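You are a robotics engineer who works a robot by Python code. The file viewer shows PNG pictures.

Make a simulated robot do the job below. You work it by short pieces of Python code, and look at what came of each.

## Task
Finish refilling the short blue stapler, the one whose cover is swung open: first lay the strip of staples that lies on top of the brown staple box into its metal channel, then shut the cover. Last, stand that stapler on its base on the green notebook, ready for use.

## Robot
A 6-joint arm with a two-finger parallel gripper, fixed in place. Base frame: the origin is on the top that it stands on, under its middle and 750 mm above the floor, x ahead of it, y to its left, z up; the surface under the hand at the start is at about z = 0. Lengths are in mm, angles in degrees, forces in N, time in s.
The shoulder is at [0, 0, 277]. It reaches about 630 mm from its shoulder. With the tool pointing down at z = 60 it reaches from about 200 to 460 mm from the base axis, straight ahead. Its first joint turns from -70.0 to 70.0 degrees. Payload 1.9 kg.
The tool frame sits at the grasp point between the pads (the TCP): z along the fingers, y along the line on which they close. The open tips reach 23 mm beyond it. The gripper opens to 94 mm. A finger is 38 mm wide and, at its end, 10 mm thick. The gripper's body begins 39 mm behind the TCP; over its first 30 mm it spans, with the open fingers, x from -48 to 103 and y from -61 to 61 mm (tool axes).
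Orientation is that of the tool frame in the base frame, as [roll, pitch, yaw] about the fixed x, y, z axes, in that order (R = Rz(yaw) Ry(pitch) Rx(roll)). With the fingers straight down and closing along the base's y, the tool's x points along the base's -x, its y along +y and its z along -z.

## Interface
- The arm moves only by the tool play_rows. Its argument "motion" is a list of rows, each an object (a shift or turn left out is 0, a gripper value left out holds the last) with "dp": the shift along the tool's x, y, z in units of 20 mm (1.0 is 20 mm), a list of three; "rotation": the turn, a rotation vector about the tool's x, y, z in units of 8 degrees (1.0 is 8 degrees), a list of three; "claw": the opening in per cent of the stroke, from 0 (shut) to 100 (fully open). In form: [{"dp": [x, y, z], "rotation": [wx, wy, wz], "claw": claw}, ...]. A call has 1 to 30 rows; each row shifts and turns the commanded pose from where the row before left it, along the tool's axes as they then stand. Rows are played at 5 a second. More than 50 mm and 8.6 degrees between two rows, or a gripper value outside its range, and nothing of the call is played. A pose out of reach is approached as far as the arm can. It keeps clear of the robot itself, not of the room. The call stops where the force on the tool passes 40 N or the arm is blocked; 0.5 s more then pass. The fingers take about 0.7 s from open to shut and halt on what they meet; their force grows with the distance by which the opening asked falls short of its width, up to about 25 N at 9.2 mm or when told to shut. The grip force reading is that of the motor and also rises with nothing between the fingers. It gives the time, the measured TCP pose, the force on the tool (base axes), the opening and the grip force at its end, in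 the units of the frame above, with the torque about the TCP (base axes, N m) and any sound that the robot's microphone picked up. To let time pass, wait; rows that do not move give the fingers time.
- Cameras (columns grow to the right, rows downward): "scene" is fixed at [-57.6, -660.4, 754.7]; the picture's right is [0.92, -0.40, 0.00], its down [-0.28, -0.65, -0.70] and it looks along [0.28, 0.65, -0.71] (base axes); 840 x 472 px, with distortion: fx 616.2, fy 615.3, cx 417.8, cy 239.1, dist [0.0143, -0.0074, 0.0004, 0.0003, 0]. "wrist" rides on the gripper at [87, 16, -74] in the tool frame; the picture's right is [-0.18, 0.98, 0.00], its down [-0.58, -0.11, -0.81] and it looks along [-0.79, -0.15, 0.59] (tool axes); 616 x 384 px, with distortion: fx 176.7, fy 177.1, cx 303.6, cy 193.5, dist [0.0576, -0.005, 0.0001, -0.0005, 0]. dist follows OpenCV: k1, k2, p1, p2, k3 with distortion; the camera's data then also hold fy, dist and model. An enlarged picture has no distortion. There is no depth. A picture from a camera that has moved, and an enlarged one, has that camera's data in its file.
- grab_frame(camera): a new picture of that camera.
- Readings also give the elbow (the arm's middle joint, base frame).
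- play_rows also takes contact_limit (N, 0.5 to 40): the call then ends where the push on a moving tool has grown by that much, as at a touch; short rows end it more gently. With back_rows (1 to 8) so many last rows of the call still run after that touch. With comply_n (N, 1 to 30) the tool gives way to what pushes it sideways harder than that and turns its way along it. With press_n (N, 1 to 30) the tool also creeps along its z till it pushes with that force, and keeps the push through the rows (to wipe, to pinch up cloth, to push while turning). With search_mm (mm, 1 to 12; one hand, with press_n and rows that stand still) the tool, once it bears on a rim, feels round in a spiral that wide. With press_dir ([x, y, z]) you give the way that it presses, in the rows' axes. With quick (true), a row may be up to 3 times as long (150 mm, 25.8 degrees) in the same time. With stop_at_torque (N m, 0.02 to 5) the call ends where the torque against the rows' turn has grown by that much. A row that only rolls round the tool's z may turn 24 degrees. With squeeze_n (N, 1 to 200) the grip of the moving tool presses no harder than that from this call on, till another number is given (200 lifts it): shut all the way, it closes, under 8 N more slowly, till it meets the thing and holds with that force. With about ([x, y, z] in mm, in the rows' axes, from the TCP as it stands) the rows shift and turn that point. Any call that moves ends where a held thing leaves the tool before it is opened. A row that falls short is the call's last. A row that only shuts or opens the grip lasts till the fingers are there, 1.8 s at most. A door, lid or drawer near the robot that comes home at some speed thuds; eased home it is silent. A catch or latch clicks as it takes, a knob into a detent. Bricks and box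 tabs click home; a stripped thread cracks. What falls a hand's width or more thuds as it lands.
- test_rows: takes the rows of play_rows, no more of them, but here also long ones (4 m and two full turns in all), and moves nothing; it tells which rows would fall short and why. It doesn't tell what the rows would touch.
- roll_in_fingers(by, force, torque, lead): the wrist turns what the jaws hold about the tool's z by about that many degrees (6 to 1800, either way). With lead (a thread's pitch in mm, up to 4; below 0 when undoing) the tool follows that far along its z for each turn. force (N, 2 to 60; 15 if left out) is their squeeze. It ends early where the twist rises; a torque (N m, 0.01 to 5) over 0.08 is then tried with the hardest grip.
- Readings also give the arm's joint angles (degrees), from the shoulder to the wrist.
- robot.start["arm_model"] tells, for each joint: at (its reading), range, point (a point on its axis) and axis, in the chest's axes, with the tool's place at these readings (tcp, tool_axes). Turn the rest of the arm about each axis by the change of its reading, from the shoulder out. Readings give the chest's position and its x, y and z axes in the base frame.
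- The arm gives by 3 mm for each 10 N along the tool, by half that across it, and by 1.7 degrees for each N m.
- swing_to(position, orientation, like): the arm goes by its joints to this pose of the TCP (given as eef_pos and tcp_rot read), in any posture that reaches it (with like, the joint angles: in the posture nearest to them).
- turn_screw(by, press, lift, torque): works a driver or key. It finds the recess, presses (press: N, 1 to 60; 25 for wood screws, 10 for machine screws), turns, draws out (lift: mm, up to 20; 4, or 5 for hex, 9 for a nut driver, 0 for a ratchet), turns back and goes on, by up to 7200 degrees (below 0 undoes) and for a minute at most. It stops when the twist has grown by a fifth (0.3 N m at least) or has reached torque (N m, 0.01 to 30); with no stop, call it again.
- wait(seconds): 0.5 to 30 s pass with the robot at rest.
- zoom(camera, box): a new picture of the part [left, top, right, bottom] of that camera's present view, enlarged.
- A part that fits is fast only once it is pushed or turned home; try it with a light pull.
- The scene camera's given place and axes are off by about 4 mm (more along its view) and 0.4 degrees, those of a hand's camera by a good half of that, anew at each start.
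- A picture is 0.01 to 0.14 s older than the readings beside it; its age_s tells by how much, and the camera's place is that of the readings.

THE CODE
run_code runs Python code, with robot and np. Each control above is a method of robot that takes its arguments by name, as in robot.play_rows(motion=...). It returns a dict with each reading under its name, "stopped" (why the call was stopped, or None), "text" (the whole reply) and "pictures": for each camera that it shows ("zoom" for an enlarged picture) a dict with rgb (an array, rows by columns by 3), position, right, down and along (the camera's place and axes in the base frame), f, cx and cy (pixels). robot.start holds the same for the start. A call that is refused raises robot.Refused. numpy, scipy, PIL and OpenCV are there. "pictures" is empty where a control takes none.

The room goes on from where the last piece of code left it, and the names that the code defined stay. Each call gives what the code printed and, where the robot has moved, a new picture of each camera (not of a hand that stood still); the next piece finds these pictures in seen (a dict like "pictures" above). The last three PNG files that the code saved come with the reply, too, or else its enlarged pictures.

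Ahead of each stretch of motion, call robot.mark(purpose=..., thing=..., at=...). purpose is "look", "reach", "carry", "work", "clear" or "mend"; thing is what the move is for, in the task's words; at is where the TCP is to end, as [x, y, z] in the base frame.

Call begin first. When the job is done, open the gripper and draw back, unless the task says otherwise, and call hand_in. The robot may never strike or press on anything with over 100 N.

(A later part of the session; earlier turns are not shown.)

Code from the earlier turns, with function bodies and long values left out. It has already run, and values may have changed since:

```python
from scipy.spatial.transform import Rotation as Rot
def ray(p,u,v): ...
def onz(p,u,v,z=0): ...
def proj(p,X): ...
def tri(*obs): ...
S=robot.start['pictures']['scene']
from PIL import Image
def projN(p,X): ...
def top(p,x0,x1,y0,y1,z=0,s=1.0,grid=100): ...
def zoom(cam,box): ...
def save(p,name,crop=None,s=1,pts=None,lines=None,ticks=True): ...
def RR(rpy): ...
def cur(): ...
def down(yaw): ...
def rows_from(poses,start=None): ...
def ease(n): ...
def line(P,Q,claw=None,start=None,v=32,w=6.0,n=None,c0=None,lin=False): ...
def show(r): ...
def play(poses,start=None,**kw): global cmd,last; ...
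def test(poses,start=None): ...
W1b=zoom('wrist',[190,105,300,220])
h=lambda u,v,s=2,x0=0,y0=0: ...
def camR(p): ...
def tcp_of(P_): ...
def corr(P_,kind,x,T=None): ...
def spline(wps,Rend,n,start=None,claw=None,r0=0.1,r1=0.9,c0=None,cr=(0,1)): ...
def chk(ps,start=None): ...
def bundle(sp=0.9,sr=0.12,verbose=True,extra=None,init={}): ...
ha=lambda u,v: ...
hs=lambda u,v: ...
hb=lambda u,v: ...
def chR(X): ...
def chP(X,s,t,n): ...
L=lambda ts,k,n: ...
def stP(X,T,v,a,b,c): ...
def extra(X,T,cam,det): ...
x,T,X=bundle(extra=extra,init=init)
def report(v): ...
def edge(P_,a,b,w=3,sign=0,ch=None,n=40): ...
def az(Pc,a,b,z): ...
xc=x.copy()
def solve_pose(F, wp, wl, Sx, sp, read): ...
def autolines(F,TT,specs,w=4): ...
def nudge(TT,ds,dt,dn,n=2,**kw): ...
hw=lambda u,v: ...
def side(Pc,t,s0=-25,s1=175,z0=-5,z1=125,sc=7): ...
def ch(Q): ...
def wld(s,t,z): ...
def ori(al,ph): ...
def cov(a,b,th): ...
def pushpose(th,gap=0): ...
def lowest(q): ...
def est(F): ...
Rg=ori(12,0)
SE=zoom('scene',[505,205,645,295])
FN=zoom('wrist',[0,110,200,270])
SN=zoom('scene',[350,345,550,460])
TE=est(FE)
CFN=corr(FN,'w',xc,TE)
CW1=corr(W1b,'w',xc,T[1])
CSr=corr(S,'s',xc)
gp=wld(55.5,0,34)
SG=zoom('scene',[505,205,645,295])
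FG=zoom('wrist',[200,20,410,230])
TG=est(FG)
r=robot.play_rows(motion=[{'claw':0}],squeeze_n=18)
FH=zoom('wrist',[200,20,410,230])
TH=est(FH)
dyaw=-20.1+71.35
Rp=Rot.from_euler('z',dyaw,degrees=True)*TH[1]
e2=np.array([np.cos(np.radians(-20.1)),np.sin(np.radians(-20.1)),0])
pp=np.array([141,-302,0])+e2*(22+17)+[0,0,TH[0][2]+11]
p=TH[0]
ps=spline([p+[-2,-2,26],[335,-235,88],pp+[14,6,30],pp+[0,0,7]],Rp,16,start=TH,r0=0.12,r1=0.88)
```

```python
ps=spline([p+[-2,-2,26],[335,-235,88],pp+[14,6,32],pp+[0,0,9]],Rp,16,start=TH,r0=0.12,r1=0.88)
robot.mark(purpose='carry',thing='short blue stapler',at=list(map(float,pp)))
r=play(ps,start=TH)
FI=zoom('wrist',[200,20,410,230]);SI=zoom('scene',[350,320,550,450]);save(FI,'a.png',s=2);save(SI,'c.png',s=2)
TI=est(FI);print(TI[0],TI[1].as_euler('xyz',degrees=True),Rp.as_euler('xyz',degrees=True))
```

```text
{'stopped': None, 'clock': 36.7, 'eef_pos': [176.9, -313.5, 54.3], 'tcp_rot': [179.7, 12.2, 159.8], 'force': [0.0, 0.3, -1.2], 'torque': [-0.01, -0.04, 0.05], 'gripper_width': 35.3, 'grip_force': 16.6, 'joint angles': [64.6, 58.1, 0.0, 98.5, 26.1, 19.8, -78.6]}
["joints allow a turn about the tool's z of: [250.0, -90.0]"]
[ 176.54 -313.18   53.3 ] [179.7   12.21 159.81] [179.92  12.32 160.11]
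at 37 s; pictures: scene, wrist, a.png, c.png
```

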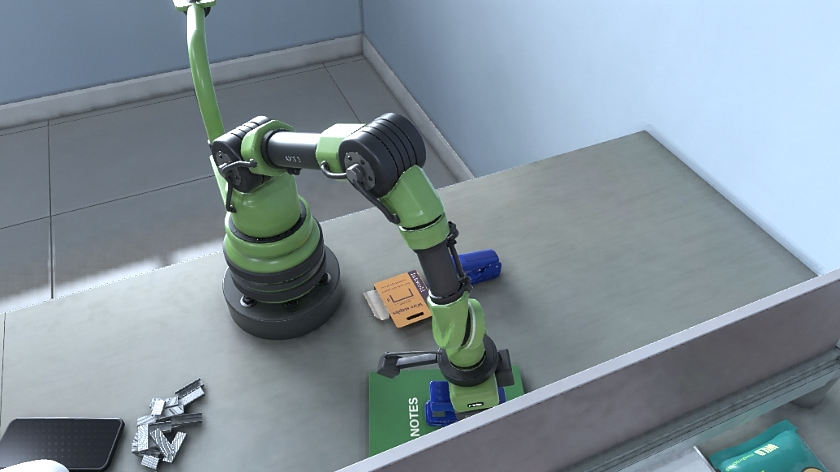

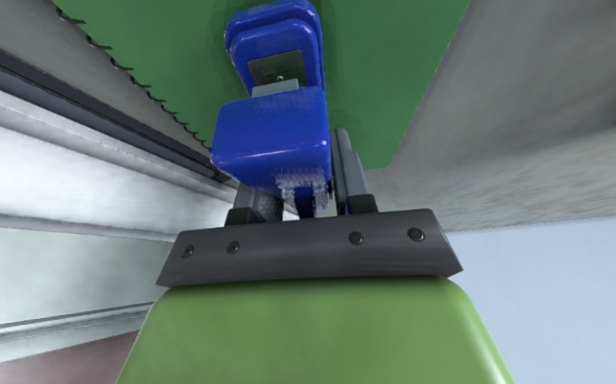

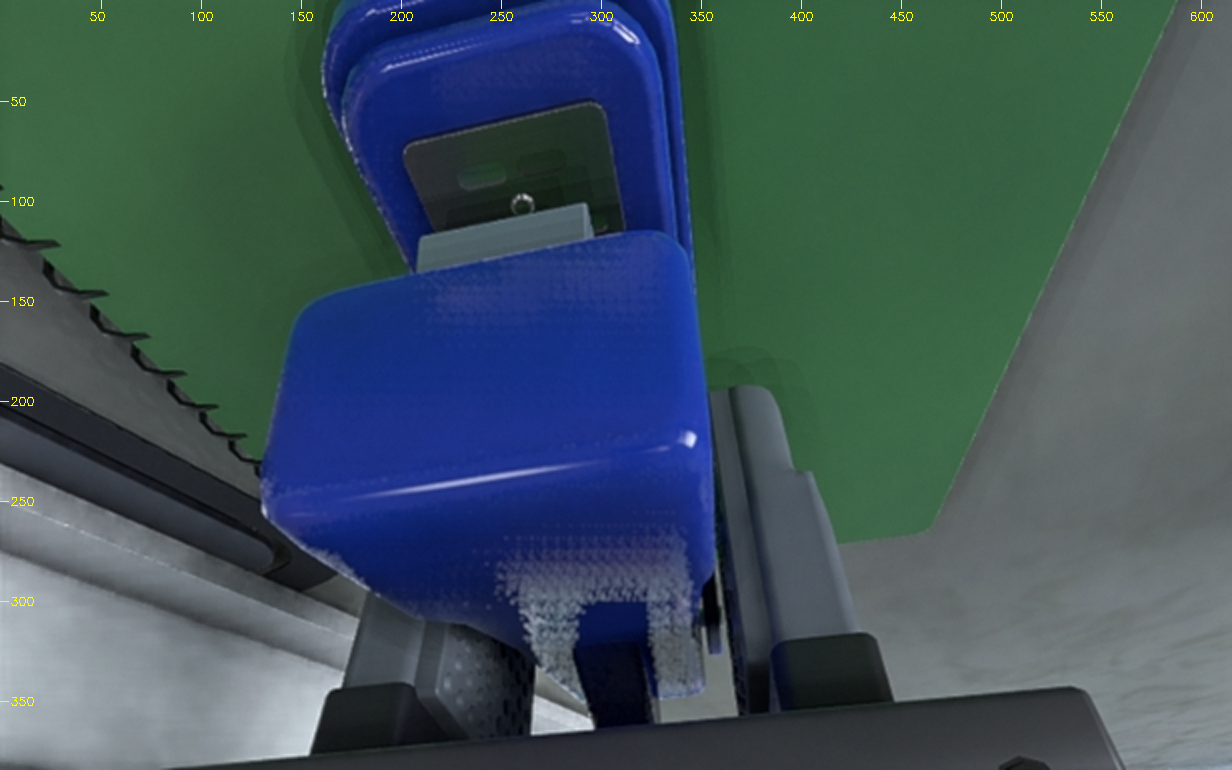

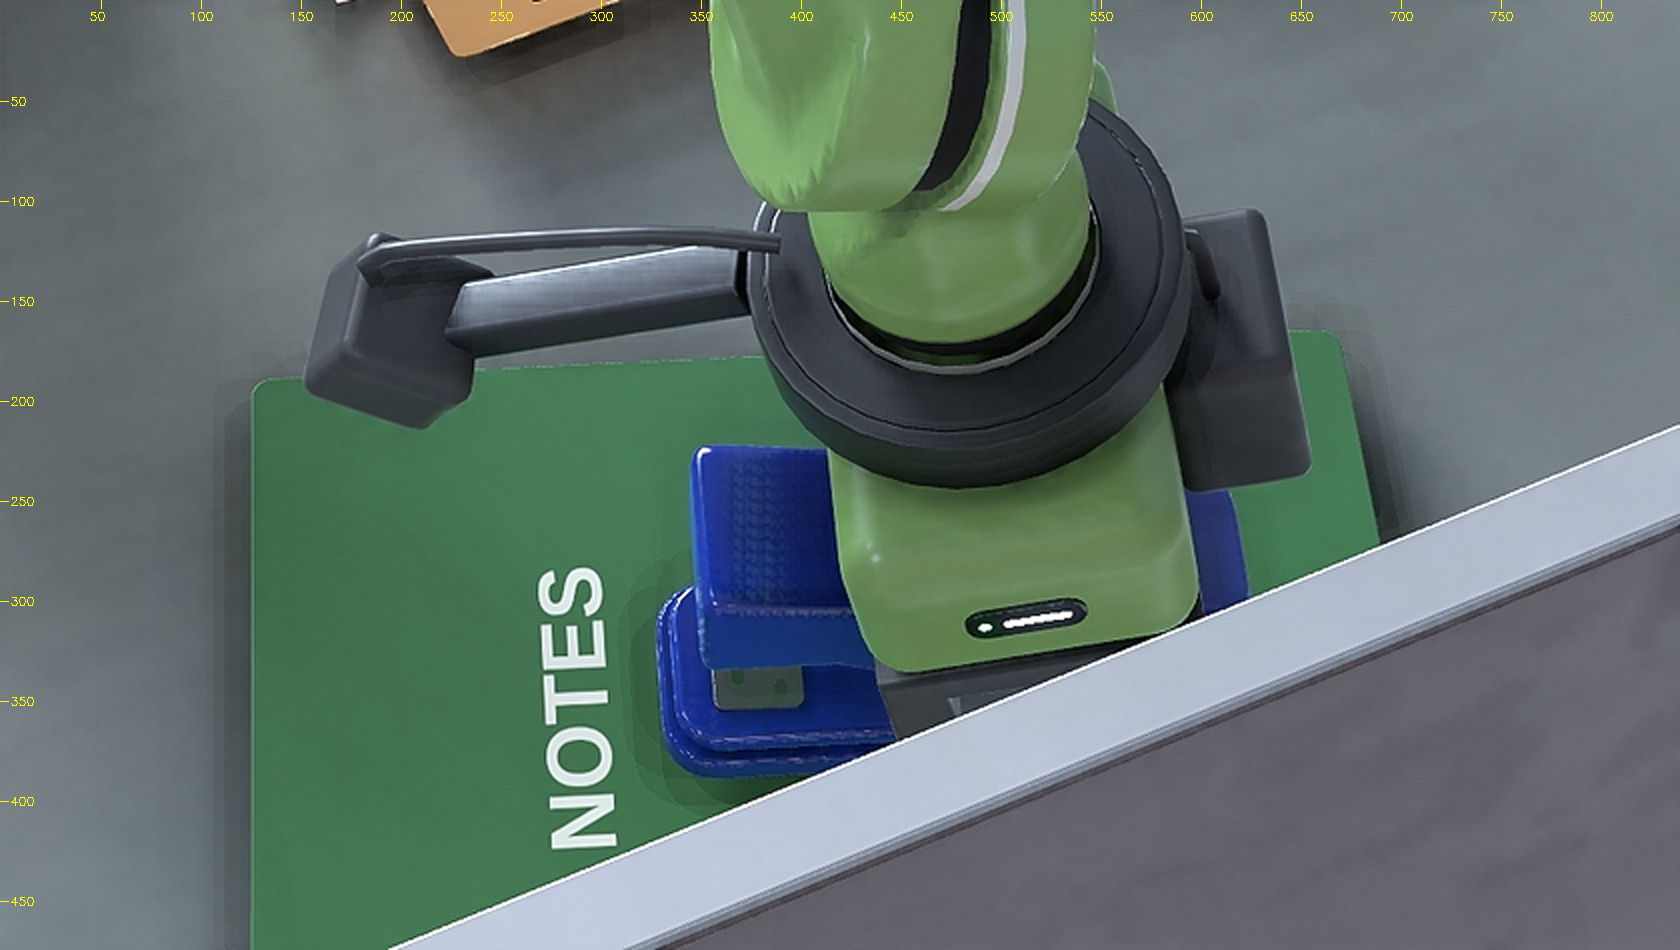

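```python
robot.mark(purpose='carry',thing='short blue stapler',at=[176.6,-313.3,44])
ps=[(TI[0]-[0,0,d],TI[1]) for d in(3.5,6.5,8.5,10,11.3,12.5)]
r=play(ps,start=TI,contact_limit=3)
```

```text
{'stopped': "stopped in row 4: the force on the tool changed by as much as was asked; the commanded pose now lies on the row's line, as far along as the tool got", 'clock': 38.0, 'eef_pos': [176.8, -313.1, 46.8], 'tcp_rot': [179.7, 12.2, 159.8], 'force': [-0.6, -0.4, 0.2], 'torque': [-0.02, -0.02, 0.04], 'gripper_width': 35.3, 'grip_force': 17.3, 'joint angles': [64.6, 59.4, 0.0, 98.1, 27.7, 18.9, -80.0]}
["joints allow a turn about the tool's z of: [250.0, -90.0]", "stopped in row 4: the force on the tool changed by as much as was asked; the commanded pose now lies on the row's line, as far along as the tool got"]
at 38 s; pictures: scene, wrist
```

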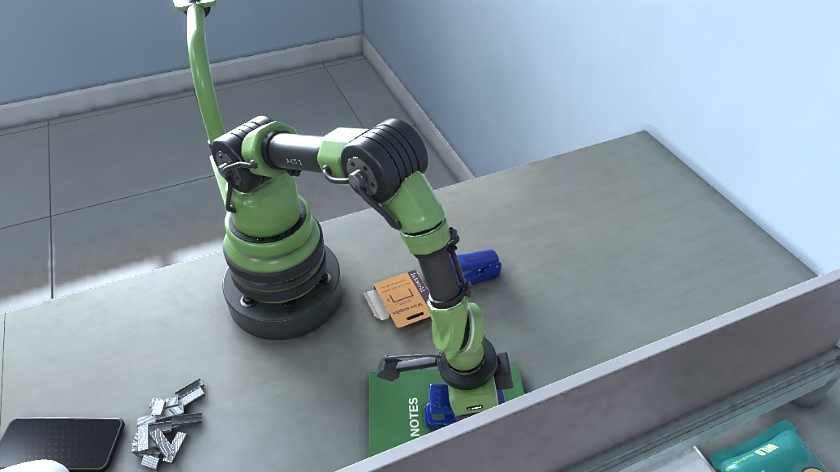

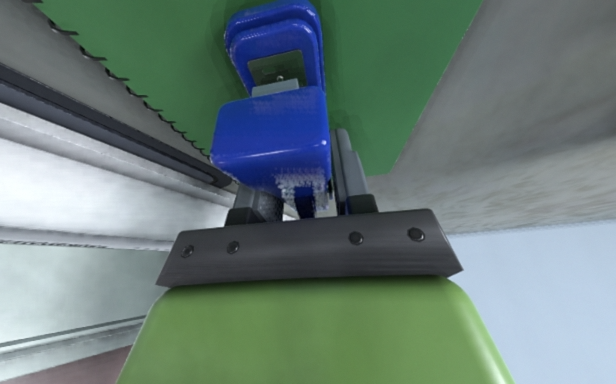

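```python
p,R=cur()
end=np.array([205,-245,175.])
robot.mark(purpose='clear',thing='short blue stapler',at=list(map(float,end)))
ps=[(p,R,55),(p,R,64),(p,R,68)]+spline([p+[-3,1,40],p+[0,10,85],end],R,8,start=(p,R),claw=100,c0=68,cr=(0.2,0.9))
for q in ps: print(q[0],round(q[2]))
r=play(ps)
FJ=zoom('wrist',[120,20,380,220]);SJ=zoom('scene',[360,350,540,452]);save(FJ,'a.png',s=2);save(SJ,'c.png',s=2)
```

```text
[ 176.8 -313.1   46.8] 55
[ 176.8 -313.1   46.8] 64
[ 176.8 -313.1   46.8] 68
[ 175.45 -313.01   57.49] 68
[ 174.07 -312.56   75.09] 68
[ 174.01 -311.15   97.83] 74
[ 175.81 -305.91  123.52] 82
[ 179.87 -295.89  143.69] 89
[ 188.63 -277.76  159.36] 96
[ 198.29 -258.41  169.76] 100
[ 205. -245.  175.] 100
{'stopped': None, 'clock': 40.9, 'eef_pos': [205.0, -247.4, 174.6], 'tcp_rot': [179.5, 12.3, 159.6], 'force': [-0.4, -0.3, 0.6], 'torque': [0.03, 0.0, -0.01], 'gripper_width': 93.4, 'grip_force': 0.1, 'joint angles': [54.0, 30.3, 0.0, 113.4, 8.0, 31.2, -55.2]}
["joints allow a turn about the tool's z of: [220.0, -110.0]"]
at 41 s; pictures: scene, wrist, a.png, c.png
```

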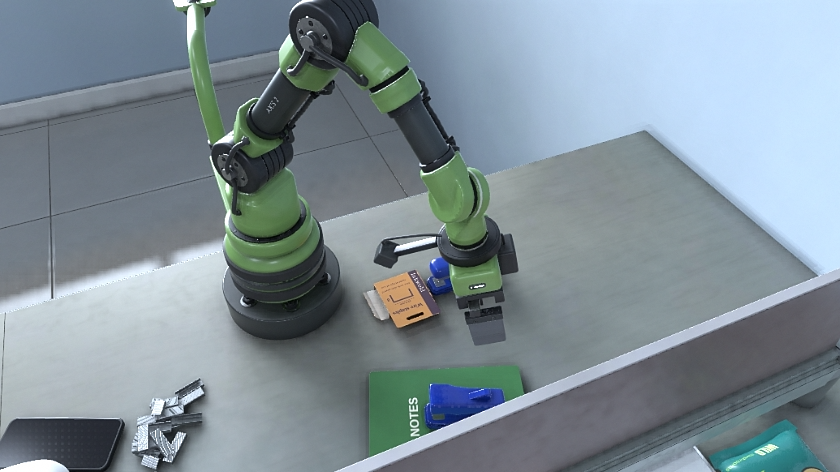

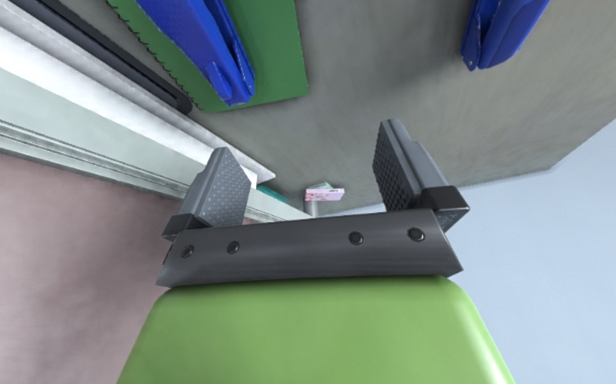

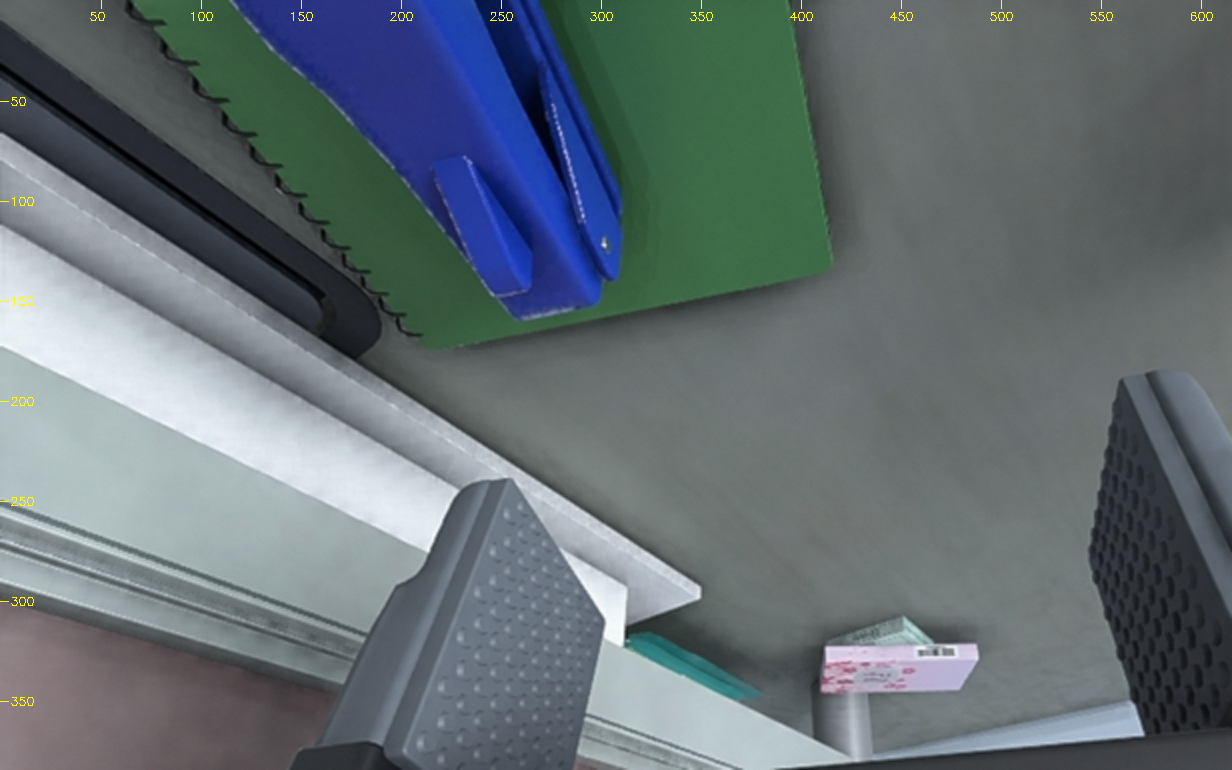

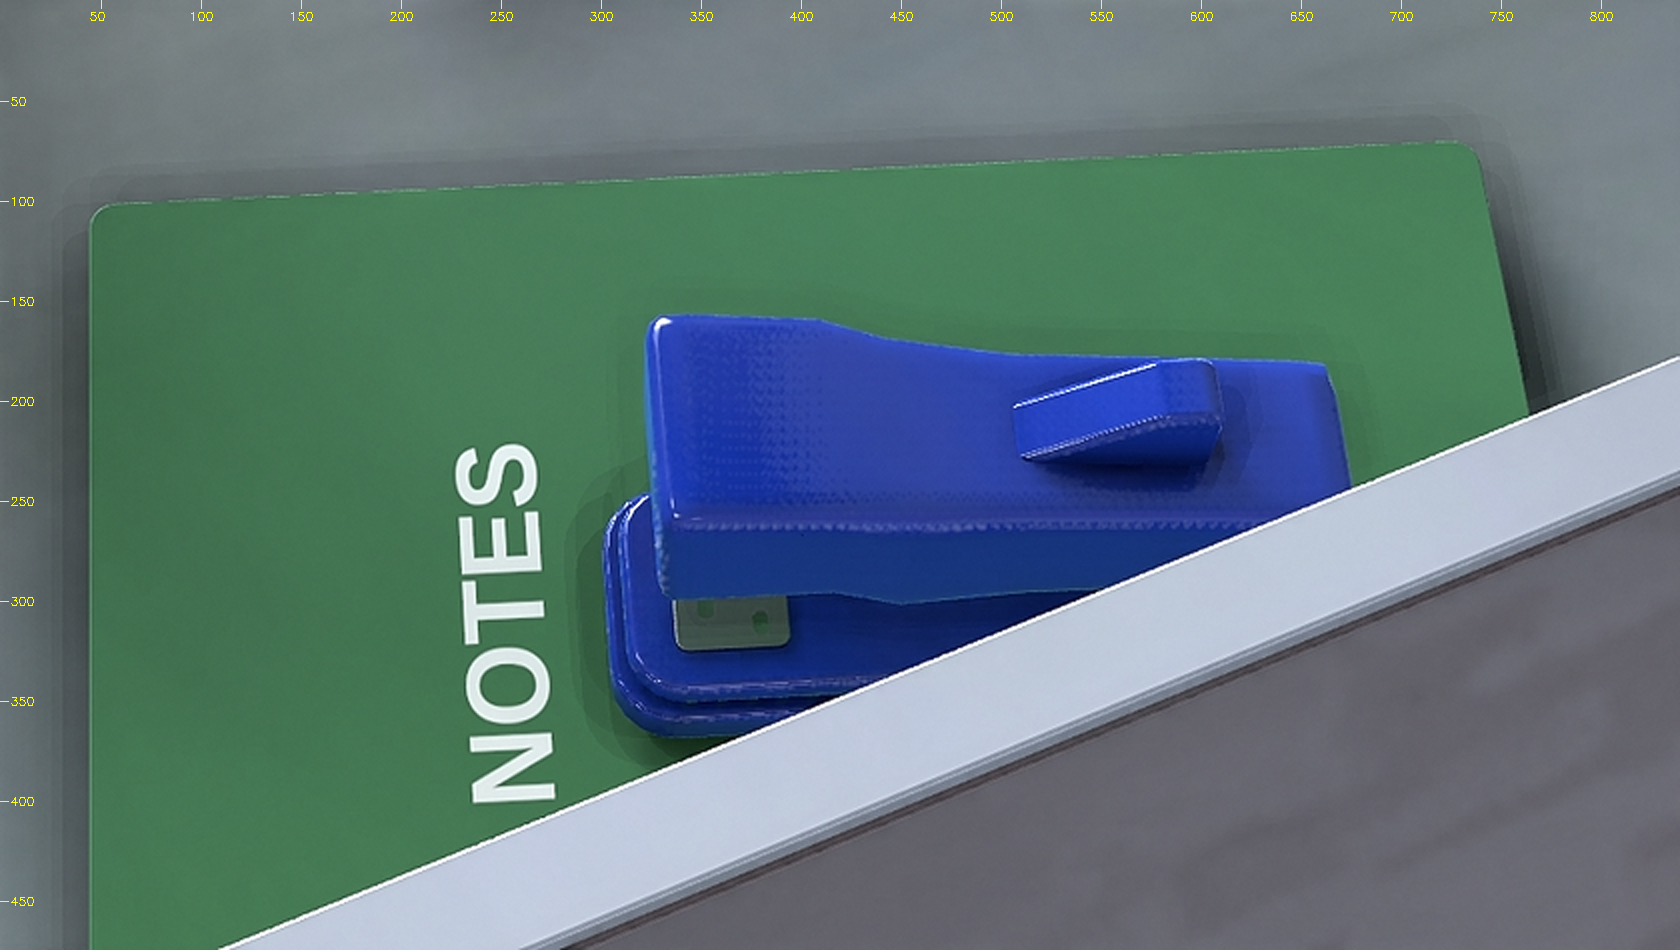

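Request:
hand_in()

```text
Handed in.
```

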